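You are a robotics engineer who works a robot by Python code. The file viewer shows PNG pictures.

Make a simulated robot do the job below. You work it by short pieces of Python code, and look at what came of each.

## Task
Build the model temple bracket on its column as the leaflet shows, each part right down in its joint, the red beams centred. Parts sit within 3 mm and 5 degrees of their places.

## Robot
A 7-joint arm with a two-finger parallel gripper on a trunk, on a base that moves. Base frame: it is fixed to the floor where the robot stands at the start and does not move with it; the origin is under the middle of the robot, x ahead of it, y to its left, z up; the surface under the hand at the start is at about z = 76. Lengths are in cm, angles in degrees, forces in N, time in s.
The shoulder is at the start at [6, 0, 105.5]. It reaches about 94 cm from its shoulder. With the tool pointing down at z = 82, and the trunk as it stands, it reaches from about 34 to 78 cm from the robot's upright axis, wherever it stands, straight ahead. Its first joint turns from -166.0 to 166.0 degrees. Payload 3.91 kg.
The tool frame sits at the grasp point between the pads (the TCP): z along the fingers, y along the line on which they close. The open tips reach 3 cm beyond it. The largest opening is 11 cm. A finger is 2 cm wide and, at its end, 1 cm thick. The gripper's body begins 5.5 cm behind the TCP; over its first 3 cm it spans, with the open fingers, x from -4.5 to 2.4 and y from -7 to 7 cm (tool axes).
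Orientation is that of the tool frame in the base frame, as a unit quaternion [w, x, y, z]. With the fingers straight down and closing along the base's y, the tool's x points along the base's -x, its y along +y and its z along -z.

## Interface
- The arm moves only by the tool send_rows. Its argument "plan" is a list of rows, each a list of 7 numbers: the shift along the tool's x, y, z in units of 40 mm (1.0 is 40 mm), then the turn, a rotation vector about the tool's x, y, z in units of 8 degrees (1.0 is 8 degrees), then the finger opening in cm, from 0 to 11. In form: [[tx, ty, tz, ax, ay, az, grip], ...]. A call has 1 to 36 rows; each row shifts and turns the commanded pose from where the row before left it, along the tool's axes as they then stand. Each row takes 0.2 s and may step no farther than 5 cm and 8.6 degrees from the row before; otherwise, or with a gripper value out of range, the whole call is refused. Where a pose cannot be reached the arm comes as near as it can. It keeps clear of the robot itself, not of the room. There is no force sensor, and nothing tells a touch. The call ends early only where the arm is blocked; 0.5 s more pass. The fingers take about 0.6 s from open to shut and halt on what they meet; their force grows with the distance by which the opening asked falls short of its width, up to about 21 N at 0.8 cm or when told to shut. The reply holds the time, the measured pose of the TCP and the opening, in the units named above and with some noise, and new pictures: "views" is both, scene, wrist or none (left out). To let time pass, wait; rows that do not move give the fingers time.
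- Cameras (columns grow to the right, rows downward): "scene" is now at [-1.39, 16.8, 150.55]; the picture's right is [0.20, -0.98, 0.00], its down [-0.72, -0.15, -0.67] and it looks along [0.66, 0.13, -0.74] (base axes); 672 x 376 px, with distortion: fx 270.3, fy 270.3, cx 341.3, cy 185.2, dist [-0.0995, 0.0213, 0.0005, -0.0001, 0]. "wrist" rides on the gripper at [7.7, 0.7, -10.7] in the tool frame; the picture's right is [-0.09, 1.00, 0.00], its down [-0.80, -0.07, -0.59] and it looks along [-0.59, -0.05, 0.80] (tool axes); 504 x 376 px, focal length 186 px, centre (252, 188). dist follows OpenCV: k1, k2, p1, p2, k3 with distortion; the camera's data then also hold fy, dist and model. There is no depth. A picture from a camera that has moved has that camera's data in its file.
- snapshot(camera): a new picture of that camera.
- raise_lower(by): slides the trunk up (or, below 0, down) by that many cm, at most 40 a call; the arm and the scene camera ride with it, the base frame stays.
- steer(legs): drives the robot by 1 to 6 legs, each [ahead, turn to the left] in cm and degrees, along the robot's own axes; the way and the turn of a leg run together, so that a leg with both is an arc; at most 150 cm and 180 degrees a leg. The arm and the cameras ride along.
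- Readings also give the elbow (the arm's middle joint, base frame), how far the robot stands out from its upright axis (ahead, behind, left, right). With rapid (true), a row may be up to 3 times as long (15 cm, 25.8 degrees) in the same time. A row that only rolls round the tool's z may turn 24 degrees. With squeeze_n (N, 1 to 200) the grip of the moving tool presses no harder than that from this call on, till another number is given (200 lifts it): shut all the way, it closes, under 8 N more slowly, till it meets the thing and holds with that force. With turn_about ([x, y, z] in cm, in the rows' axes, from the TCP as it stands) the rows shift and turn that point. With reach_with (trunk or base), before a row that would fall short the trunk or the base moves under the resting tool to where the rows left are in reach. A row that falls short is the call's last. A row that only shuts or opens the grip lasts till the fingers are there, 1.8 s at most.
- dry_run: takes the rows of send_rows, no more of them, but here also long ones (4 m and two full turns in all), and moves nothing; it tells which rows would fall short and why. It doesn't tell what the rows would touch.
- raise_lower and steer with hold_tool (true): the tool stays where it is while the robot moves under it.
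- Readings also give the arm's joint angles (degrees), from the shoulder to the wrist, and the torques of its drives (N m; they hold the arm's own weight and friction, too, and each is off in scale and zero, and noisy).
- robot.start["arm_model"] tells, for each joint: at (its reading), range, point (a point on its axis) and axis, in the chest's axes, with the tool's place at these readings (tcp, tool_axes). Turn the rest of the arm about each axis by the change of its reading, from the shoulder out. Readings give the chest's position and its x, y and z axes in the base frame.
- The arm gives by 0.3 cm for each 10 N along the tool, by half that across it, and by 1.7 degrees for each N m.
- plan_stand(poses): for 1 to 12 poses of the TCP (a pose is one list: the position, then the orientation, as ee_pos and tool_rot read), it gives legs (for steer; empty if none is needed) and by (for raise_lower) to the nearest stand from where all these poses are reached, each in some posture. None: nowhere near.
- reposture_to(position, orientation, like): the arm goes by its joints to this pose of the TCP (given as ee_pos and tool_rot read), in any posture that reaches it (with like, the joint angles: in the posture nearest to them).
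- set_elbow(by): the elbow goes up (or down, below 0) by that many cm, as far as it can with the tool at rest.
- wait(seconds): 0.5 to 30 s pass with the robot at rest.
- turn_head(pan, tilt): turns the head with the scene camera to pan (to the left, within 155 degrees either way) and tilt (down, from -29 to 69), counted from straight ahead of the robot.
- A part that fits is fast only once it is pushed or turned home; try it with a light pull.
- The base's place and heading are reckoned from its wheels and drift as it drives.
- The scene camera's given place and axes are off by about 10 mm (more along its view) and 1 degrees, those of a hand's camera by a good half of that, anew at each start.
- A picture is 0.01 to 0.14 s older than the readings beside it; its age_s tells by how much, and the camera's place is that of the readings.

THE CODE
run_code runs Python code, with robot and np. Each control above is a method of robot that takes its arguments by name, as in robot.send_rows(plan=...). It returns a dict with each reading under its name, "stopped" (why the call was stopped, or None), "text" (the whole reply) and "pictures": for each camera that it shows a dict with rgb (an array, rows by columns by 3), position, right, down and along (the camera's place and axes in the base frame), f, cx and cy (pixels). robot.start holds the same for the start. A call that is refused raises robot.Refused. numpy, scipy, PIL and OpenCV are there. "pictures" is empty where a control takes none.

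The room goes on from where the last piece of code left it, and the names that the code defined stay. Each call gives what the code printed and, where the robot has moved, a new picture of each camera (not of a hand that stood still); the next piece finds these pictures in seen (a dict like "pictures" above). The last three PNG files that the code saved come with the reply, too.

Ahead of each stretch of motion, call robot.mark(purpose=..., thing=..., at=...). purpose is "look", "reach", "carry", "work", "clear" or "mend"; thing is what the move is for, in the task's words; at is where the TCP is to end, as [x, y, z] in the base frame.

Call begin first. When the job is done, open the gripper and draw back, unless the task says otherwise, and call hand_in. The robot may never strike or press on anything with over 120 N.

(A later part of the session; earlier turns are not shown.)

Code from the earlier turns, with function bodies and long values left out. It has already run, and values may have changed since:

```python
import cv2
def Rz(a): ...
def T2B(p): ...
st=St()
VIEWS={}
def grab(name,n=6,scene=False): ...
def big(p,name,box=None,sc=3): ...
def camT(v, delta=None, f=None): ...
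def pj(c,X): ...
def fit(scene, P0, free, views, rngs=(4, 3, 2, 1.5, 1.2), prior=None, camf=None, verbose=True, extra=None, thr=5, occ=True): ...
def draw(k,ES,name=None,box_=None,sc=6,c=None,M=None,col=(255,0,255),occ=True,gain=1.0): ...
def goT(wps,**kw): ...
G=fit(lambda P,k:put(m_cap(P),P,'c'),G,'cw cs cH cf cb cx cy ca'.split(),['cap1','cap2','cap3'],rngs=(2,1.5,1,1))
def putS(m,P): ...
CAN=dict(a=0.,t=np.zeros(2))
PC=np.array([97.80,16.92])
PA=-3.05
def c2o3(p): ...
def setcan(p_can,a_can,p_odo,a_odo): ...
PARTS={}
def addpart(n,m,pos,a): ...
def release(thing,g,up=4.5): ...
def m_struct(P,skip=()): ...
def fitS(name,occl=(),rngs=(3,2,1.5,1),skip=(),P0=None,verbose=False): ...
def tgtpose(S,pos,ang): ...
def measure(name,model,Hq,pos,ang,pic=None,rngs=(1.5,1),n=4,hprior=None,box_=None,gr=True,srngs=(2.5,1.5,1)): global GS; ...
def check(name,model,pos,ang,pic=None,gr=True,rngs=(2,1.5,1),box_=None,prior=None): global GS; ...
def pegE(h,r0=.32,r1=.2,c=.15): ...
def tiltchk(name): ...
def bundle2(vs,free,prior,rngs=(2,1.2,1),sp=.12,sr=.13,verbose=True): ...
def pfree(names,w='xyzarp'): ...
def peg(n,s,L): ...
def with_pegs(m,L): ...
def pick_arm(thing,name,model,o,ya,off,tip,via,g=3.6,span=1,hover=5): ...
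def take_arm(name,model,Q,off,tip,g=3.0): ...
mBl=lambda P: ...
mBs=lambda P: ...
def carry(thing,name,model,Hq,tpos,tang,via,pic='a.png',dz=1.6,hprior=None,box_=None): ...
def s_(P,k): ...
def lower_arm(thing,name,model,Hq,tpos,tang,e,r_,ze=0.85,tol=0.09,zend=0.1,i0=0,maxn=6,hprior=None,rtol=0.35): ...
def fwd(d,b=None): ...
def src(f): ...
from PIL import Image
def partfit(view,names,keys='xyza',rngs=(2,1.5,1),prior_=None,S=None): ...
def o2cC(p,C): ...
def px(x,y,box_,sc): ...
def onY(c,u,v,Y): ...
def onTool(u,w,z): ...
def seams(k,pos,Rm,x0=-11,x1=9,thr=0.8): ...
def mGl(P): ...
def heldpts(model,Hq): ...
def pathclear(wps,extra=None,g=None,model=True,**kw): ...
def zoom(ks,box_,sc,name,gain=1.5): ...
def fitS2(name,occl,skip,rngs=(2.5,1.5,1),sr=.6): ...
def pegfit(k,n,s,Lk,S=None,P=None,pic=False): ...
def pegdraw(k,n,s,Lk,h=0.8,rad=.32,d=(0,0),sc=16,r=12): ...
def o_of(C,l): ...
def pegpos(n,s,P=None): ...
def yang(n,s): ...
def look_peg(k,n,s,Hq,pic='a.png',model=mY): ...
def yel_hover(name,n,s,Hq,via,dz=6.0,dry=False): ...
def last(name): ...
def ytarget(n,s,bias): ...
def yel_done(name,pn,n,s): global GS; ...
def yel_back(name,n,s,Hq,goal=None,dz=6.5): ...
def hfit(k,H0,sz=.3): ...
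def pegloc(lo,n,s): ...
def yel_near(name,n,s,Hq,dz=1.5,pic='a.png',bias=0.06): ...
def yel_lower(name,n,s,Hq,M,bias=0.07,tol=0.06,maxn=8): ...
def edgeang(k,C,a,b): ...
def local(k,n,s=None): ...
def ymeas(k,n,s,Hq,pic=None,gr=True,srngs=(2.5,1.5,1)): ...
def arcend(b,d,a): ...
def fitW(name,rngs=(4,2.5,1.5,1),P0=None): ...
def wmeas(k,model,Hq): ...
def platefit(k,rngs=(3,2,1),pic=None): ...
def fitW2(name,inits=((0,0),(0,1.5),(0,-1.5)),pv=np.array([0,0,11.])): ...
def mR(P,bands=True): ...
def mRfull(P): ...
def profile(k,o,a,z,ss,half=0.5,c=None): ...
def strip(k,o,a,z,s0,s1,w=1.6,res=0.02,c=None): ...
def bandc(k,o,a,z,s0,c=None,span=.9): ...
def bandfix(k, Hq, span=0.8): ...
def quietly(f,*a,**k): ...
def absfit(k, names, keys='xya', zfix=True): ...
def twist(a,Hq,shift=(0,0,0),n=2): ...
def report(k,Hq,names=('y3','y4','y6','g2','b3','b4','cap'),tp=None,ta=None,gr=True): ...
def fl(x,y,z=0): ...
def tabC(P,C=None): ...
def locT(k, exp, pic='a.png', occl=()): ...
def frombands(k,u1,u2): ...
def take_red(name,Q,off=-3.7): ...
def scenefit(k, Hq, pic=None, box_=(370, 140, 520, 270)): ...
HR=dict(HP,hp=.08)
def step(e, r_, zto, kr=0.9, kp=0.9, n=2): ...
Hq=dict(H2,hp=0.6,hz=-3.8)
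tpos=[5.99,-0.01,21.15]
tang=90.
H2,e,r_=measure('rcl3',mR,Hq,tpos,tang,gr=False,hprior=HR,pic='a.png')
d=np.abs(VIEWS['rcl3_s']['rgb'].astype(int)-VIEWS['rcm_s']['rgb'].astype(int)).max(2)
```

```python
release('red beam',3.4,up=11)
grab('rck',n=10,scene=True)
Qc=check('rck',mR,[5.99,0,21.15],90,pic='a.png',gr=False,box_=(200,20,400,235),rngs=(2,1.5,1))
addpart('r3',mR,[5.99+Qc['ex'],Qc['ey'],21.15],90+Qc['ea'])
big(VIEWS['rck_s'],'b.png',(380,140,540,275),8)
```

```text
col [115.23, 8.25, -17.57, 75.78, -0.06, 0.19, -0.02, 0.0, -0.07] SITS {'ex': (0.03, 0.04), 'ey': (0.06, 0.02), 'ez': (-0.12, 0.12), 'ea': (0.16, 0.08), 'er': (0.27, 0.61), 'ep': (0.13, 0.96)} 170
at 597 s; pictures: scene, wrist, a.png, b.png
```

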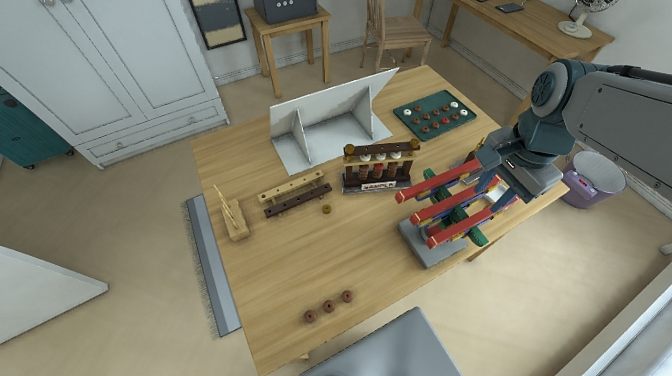

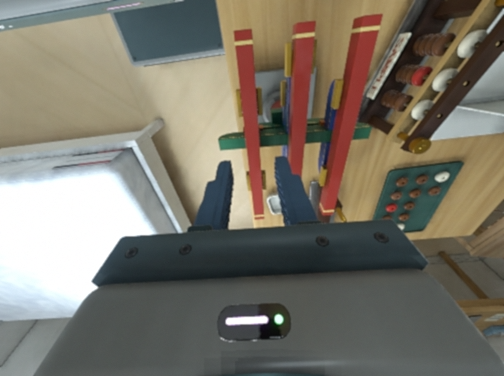

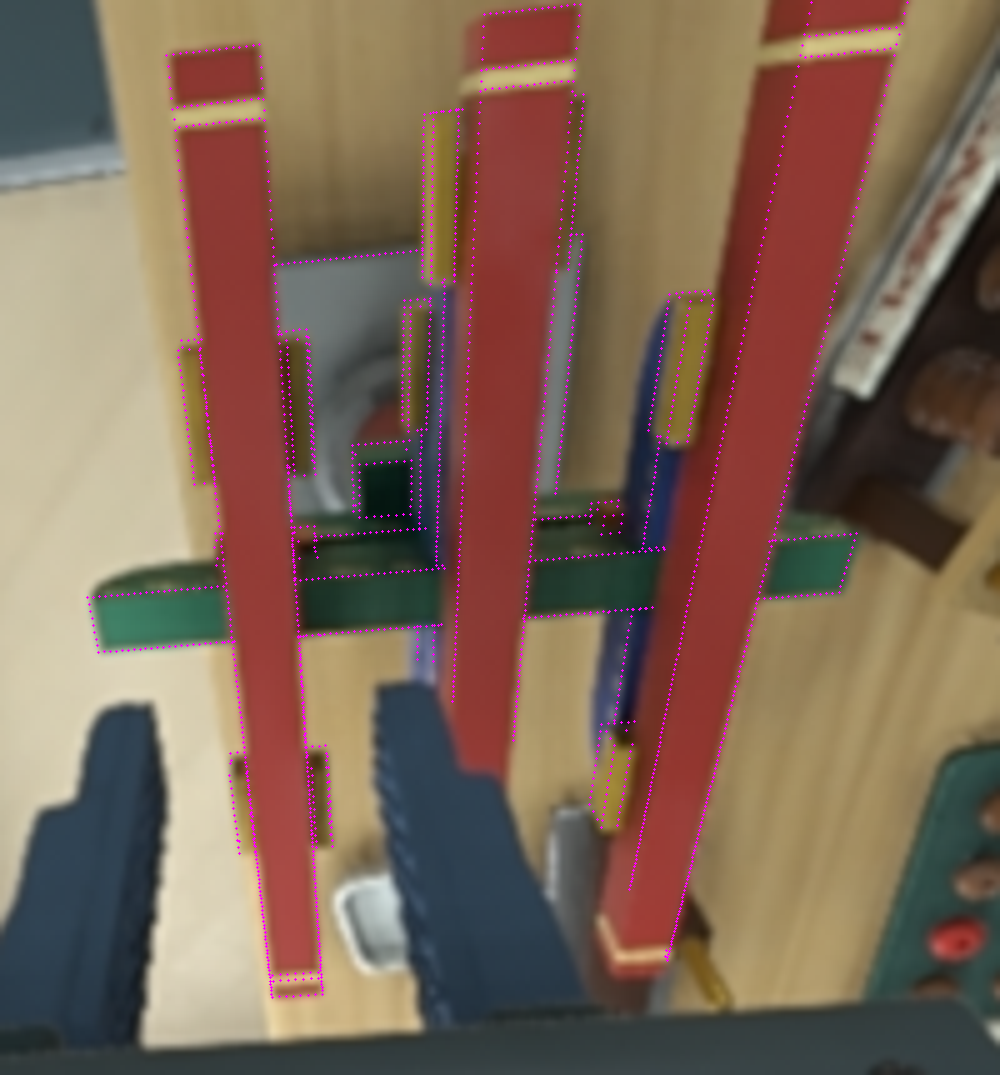

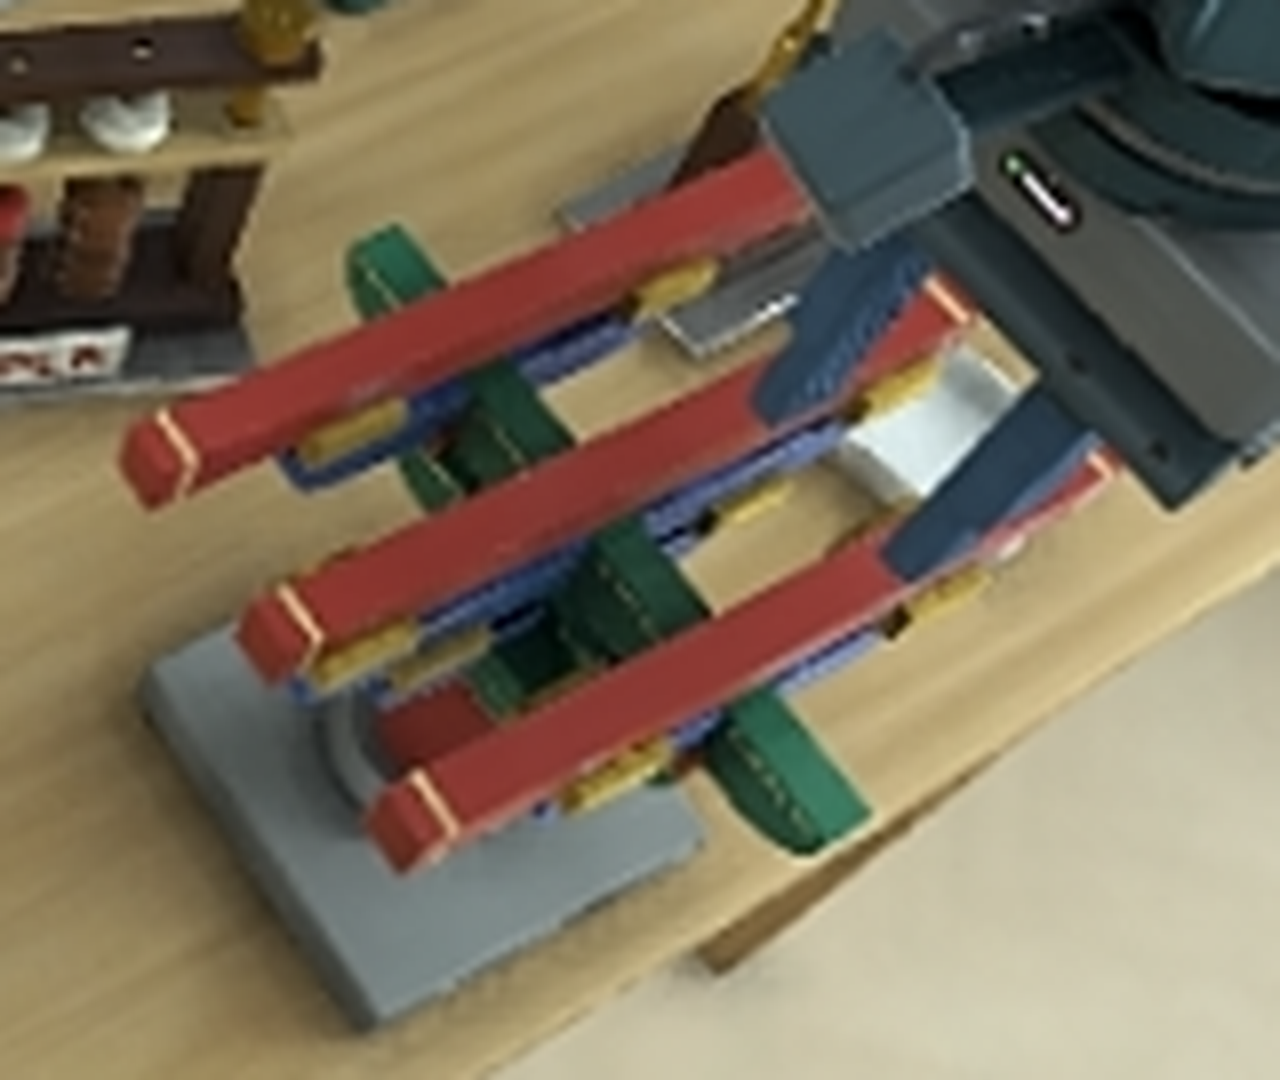

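```python
pe=c2o3([122,22,118]); 
goT([(pe,None,7.)],dry=True)
robot.mark(purpose='clear',thing='model temple bracket',at=list(T2B(pe)))
r=goT([(pe,None,7.)]); assert not r['stopped']
grab('fin',n=14,scene=True)
big(VIEWS['fin_s'],'a.png',(380,140,540,275),8)
big(VIEWS['fin'],'b.png',(250,0,504,235),5)
```

```text
8 every row is in reach
t 599.6 T [139.63   6.92 118.15] yaw 72.59 tilt [0.2  0.04] err [-0.29 -0.19  0.15] grip 6.98 J [-6.4, -2.3, 12.1, 106.4, 0.3, 75.7, 20.3] tq [-0.74, -8.14, -0.5, -8.22, -0.2, -0.09, -0.03]
at 600 s; pictures: scene, wrist, a.png, b.png
```

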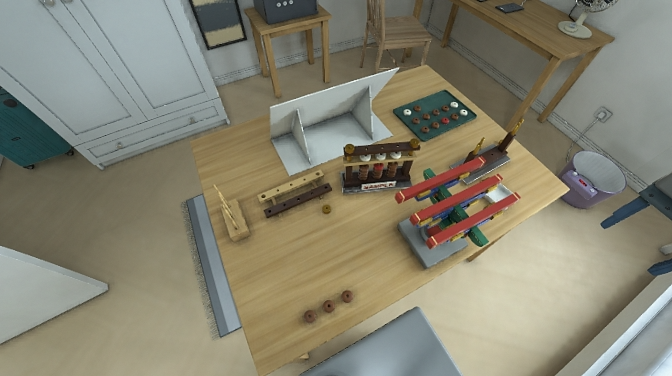

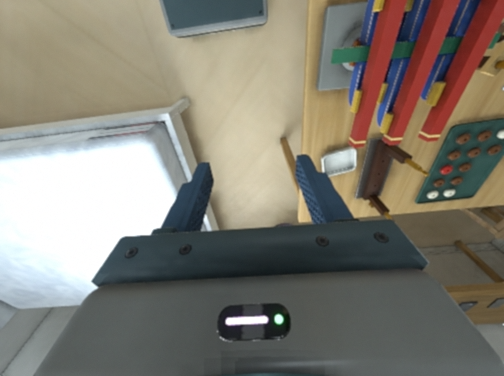

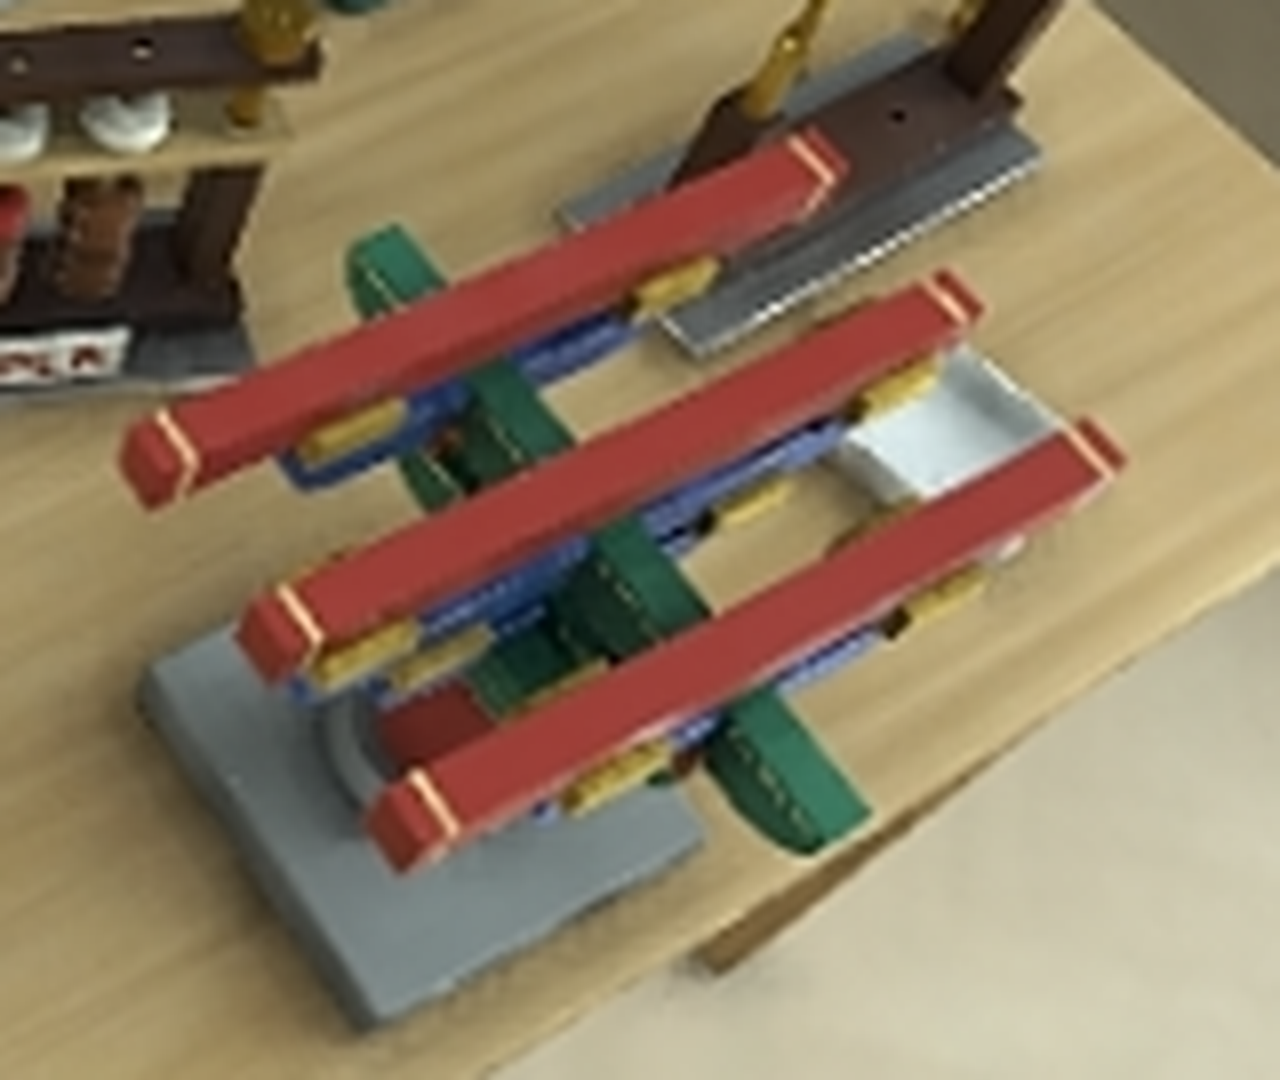

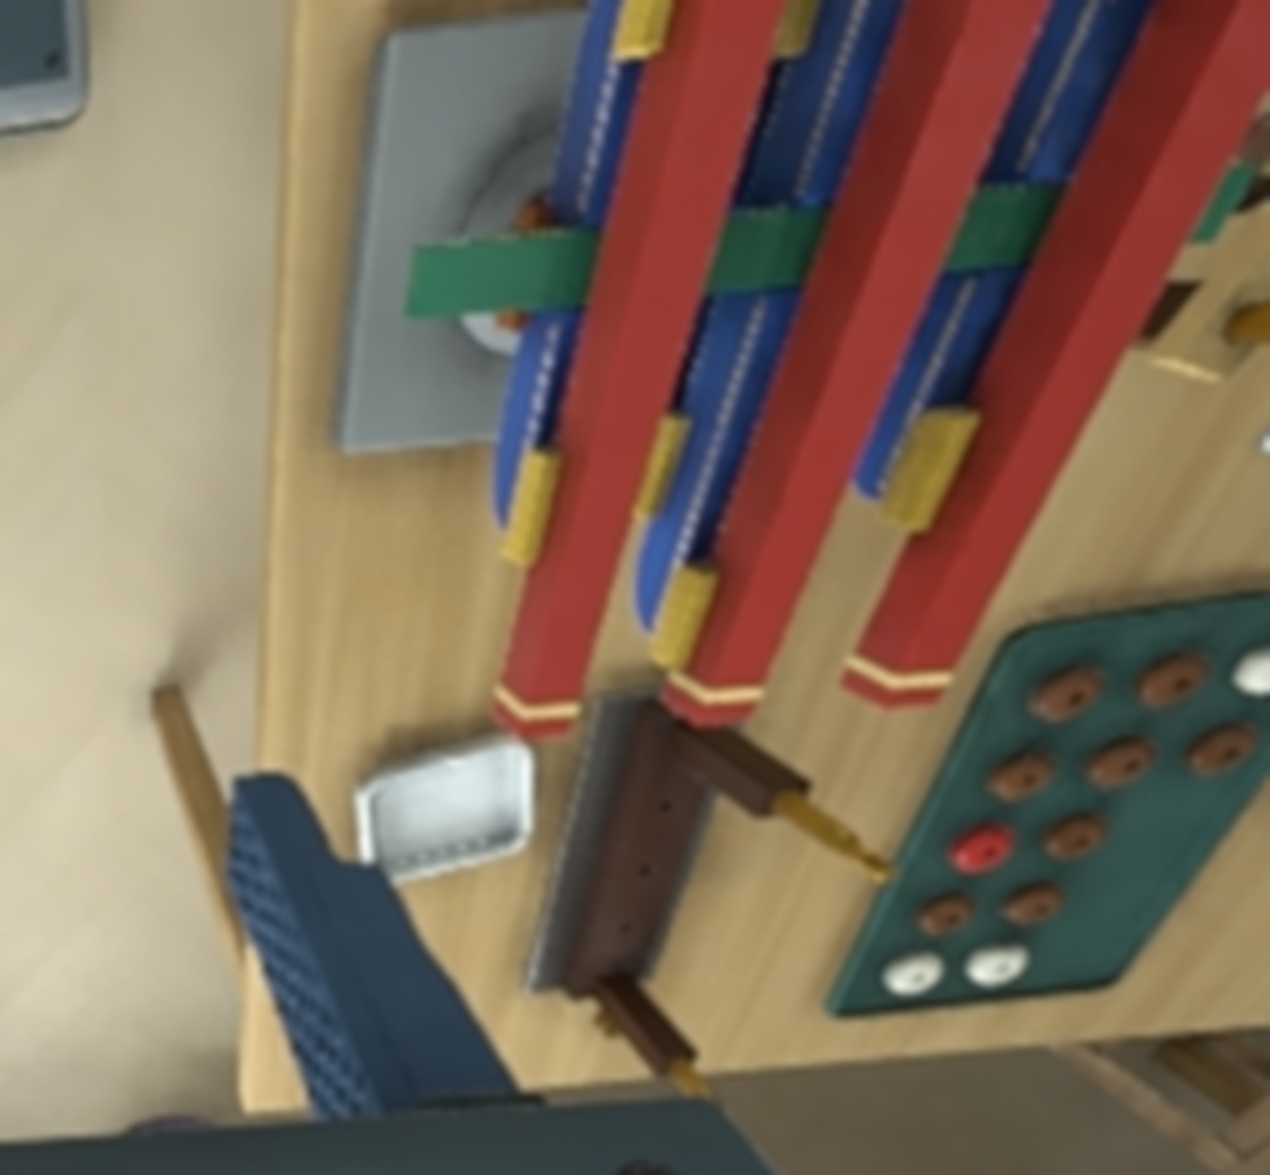

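```python
for n in('r1','r2','r3'): G[n+'_z']=21.1
G.update(px=115.22,py=8.24,pa=-17.5,wa=0.,wx=0.,wy=0.)
for k in ['fin','rck']:
    VIEWS[k]['occ']=[]; VIEWS[k]['parts']=list(PARTS); VIEWS[k]['S']=fitS(k,(),rngs=(3,2,1.5,1),verbose=True)
S=VIEWS['fin']['S']; draw('fin',putS(m_struct(S),S),'a.png',(300,0,504,165),6)
Pf,out=absfit('fin',['r1','r2','r3','y5','y8','y7','y4','g2'],'xya'); print('fin',{k:round(Pf[k],2) for k in('px','py','pa','zt')},out)
# scene picture
st_=m_struct(G)
Ps=fit(lambda P,k:putS(st_,P),dict(G,sr=0.,sp=0.),'px py pa zt'.split(),['fin_s'],rngs=(3,2,1.5,1))
draw('fin_s',putS(st_,Ps),'b.png',(385,145,530,275),9)
for n,x in(('r2',-6.),('r1',0.),('r3',6.)):
    o,_=tgtpose(Ps,[G[n+'_x'],0,0],0); a=bandc('fin_s',o,Ps['pa']+90,Ps['zt']+21.1+2.2,-12,span=.8); b=bandc('fin_s',o,Ps['pa']+90,Ps['zt']+21.1+2.2,12,span=.8); print(n,'bands at %.2f %.2f, centre %.2f'%(a,b,(a+b)/2))
```

```text
px=115.159(0.03) py=8.249(0.02) pa=-17.526(0.28) zt=75.908(0.04) sr=-0.174(0.10) sp=-0.155(0.09) wx=-0.020(0.03) wy=-0.004(0.03) wa=-0.227(0.27)
   {'fin': (495, 0.41)}
px=115.229(0.03) py=8.235(0.02) pa=-17.334(0.40) zt=75.841(0.02) sr=-0.134(0.09) sp=0.265(0.09) wx=-0.025(0.03) wy=-0.005(0.03) wa=-0.284(0.40)
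   {'rck': (772, 0.38)}
fin {'px': 115.18, 'py': 8.23, 'pa': -17.57, 'zt': 75.84} {'r1': [-0.12, 0.08, 89.26, 57], 'r2': [-6.19, -0.05, 89.27, 51], 'r3': [5.9, 0.01, 89.4, 58], 'y5': [5.79, 6.05, 90.22, 35], 'y8': [-0.14, 10.03, 89.44, 30], 'y7': [-6.1, 5.87, 89.52, 42], 'y4': [5.87, -6.0, 270.48, 18], 'g2': [0.23, -0.05, 179.85, 78]}
px=115.117(0.01) py=8.138(0.06) pa=-17.592(0.08) zt=75.790(0.08)
   {'fin_s': (458, 0.28)}
r2 bands at -11.96 12.03, centre 0.03
r1 bands at -12.00 12.05, centre 0.03
r3 bands at -11.95 12.07, centre 0.06
at 600 s; pictures: a.png, b.png
```

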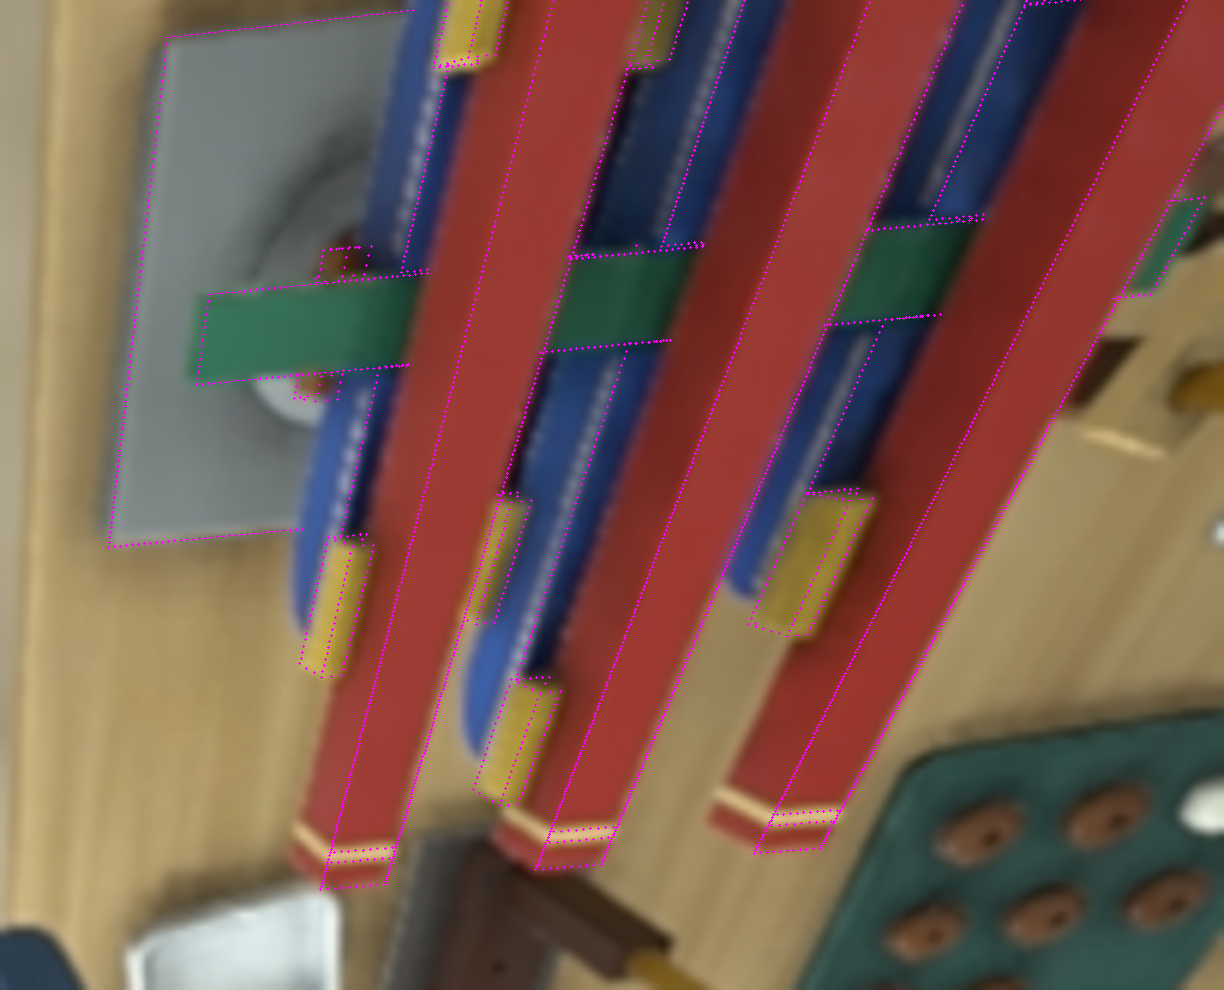

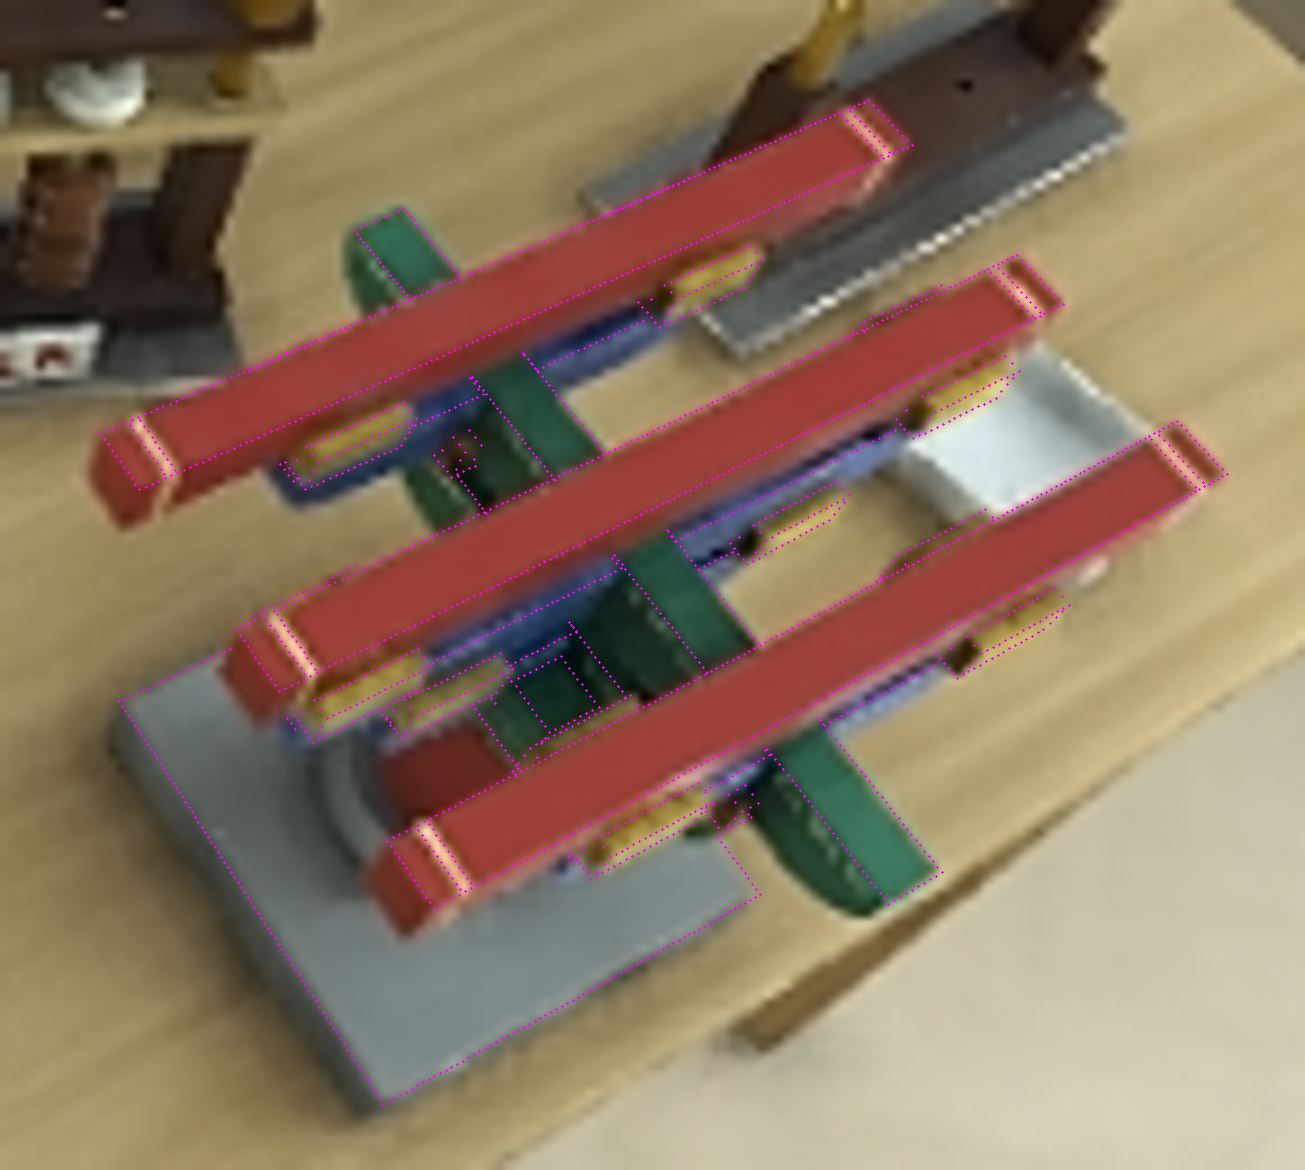

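```python
import time; t0=time.time()
VIEWS['rbk']['parts']=[n for n in PARTS if n!='r3']; VIEWS['rbk']['occ']=[]
VIEWS['rak']['parts']=[n for n in PARTS if n not in('r2','r3')]
fr,pr=pfree(['r1','r2','r3'],'xyz'); fr2,pr2=pfree(['y3','y4','y5','y6','y7','y8','g2'],'xyz'); 
Qb,scn=bundle2(['rck','fin'],fr+fr2,{**pr,**pr2},rngs=(1.5,1)); print(time.time()-t0)
# other things on the table, then and now
print([k for k in VIEWS if k.endswith('_s')][:12])
```

```text
g2 x=-0.05(0.03) y=-0.10(0.02) z=17.41(0.05)
  y3 x=0.01(0.03) y=-10.05(0.04) z=19.85(0.13)
  y4 x=5.99(0.02) y=-6.00(0.03) z=19.81(0.07)
  y5 x=5.98(0.03) y=5.99(0.05) z=19.91(0.07)
  y6 x=-6.07(0.05) y=-6.05(0.04) z=20.01(0.11)
  y7 x=-6.10(0.05) y=5.88(0.04) z=19.91(0.07)
  y8 x=-0.05(0.07) y=10.02(0.08) z=19.89(0.10)
  r1 x=0.07(0.03) y=-0.01(0.02) z=21.23(0.05)
  r2 x=-6.05(0.04) y=-0.01(0.02) z=21.16(0.06)
  r3 x=6.02(0.02) y=0.07(0.02) z=21.09(0.05)
{}
{'rck': [75.78, -0.02, 0.13, -0.17], 'fin': [75.83, -0.18, -0.13, -0.34]}
5.55719780921936
['cap2_s', 'cap5_s', 'g1a_s', 'o1a_s', 'c0_s', 'b4x_s', 'b4s_s', 'glx_s', 'ybx_s', 'ycx_s', 'yds_s', 'yex_s']
at 600 s; pictures: none, as the robot has not moved
```

```python
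def topview(v,C,res=.15,c=None):
    c=c or camT(v); xs=np.arange(20,112,res); ys=np.arange(78,-44,-res)
    X=np.stack(np.meshgrid(xs,ys),-1).reshape(-1,2)@Rz(C['a'])[:2,:2].T+C['t']; X=np.c_[X,np.full(len(X),76.5)]
    u=pj(c,X).reshape(len(ys),len(xs),2).astype(np.float32)
    return cv2.remap(np.asarray(v['rgb'],np.uint8),u[...,0],u[...,1],cv2.INTER_CUBIC)
setcan(PC,PA,[115.18,8.22],-17.55)
v0=dict(robot.start['pictures']['scene'])
Image.fromarray(np.hstack([topview(v0,dict(a=0,t=np.zeros(2))),topview(VIEWS['fin_s'],CAN)])).save('a.png')
big(v0,'b.png',sc=2)
big(VIEWS['rbx'],'c.png',(335,110,504,265),7)
```

```text
CAN -14.5 [16.26 16.33]
at 600 s; pictures: a.png, b.png, c.png
```

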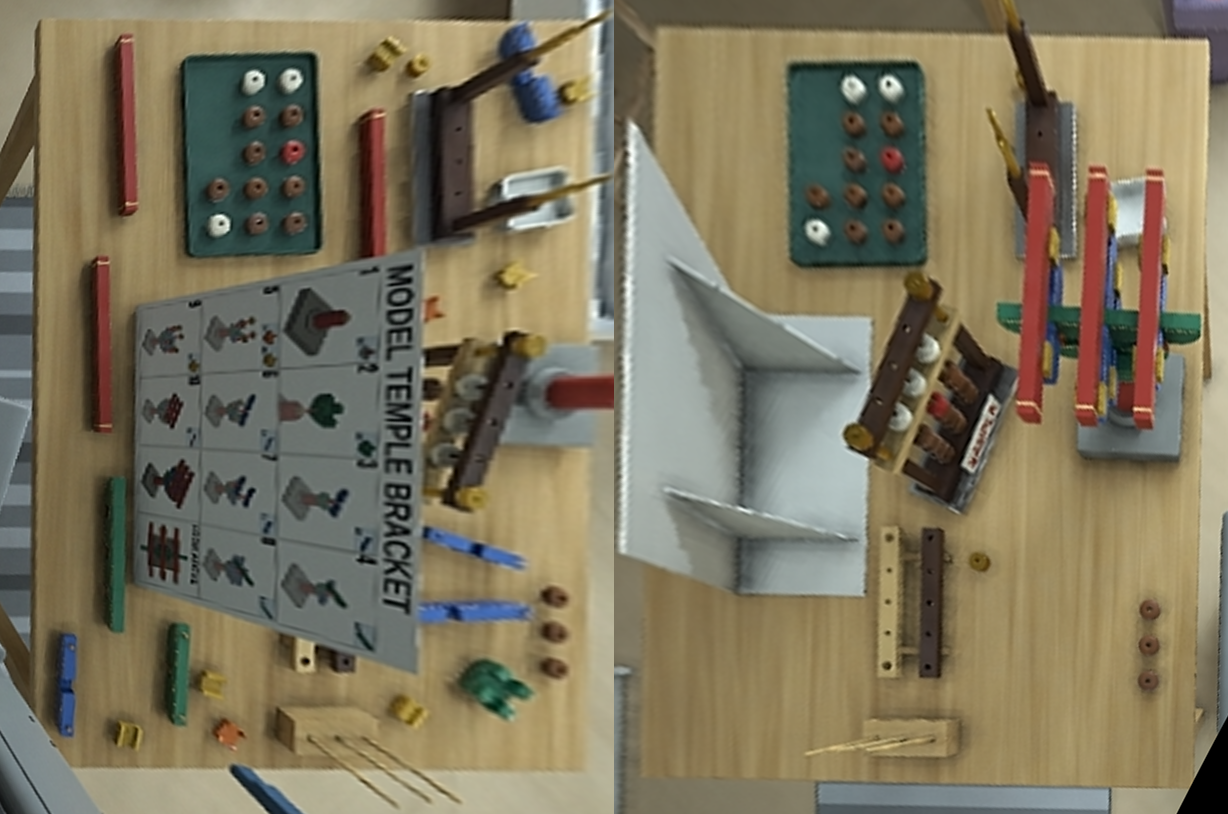

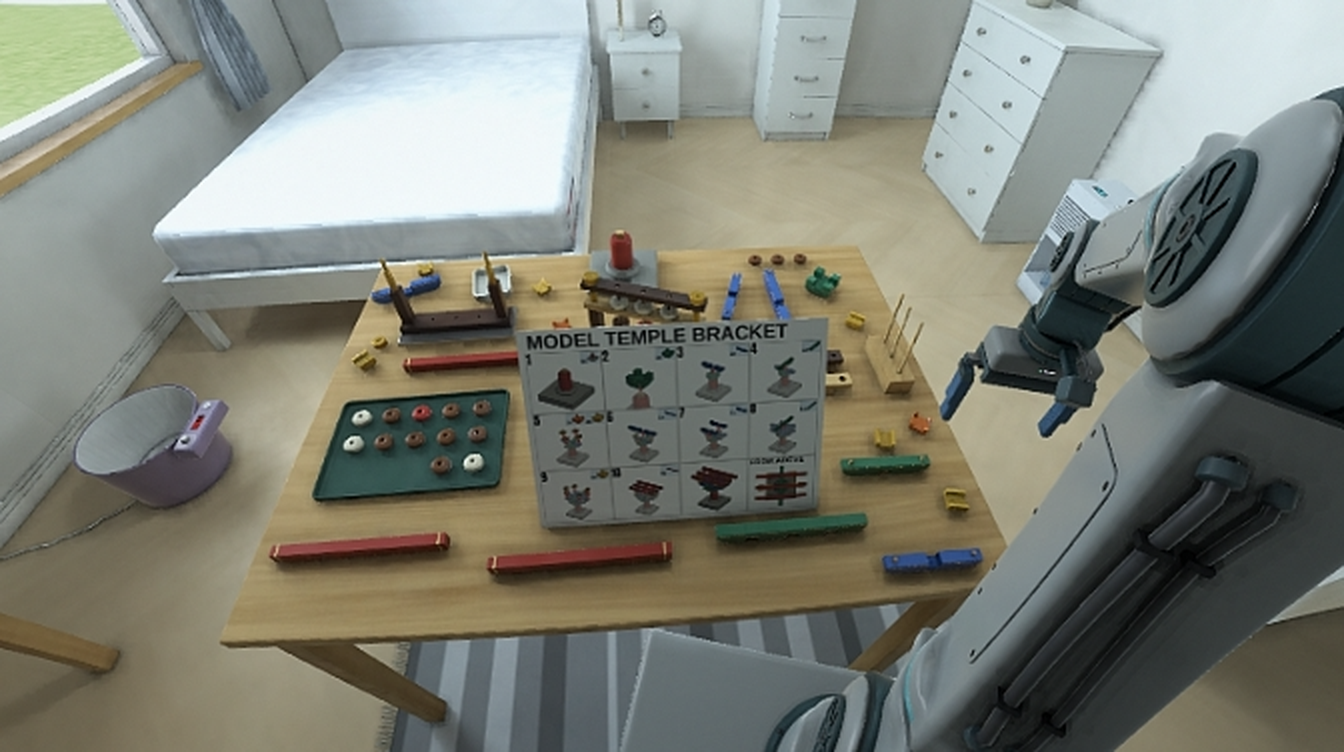

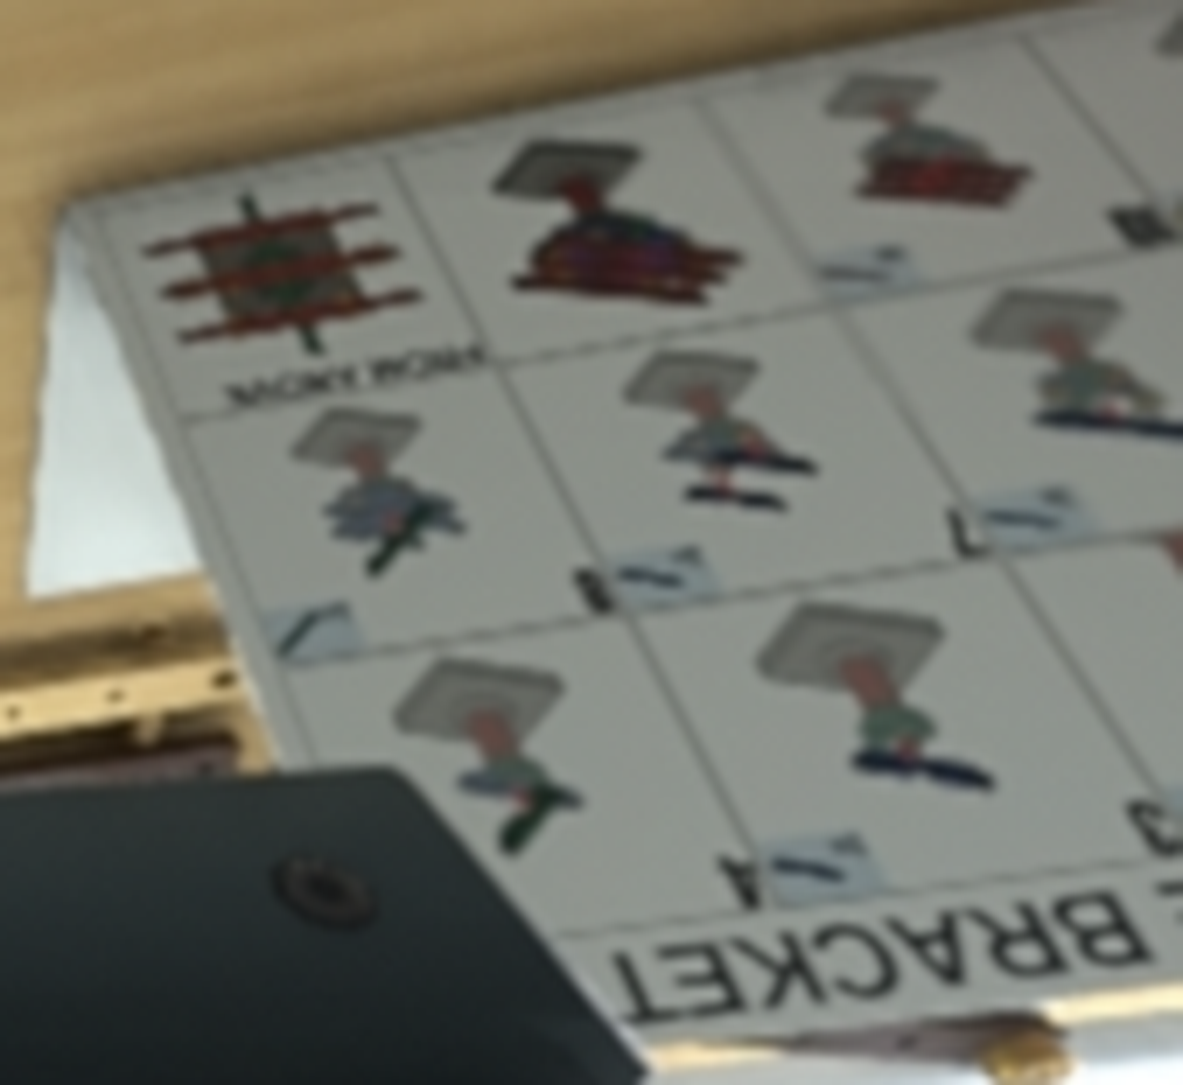

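Request:
hand_in()

```text
Handed in.
```

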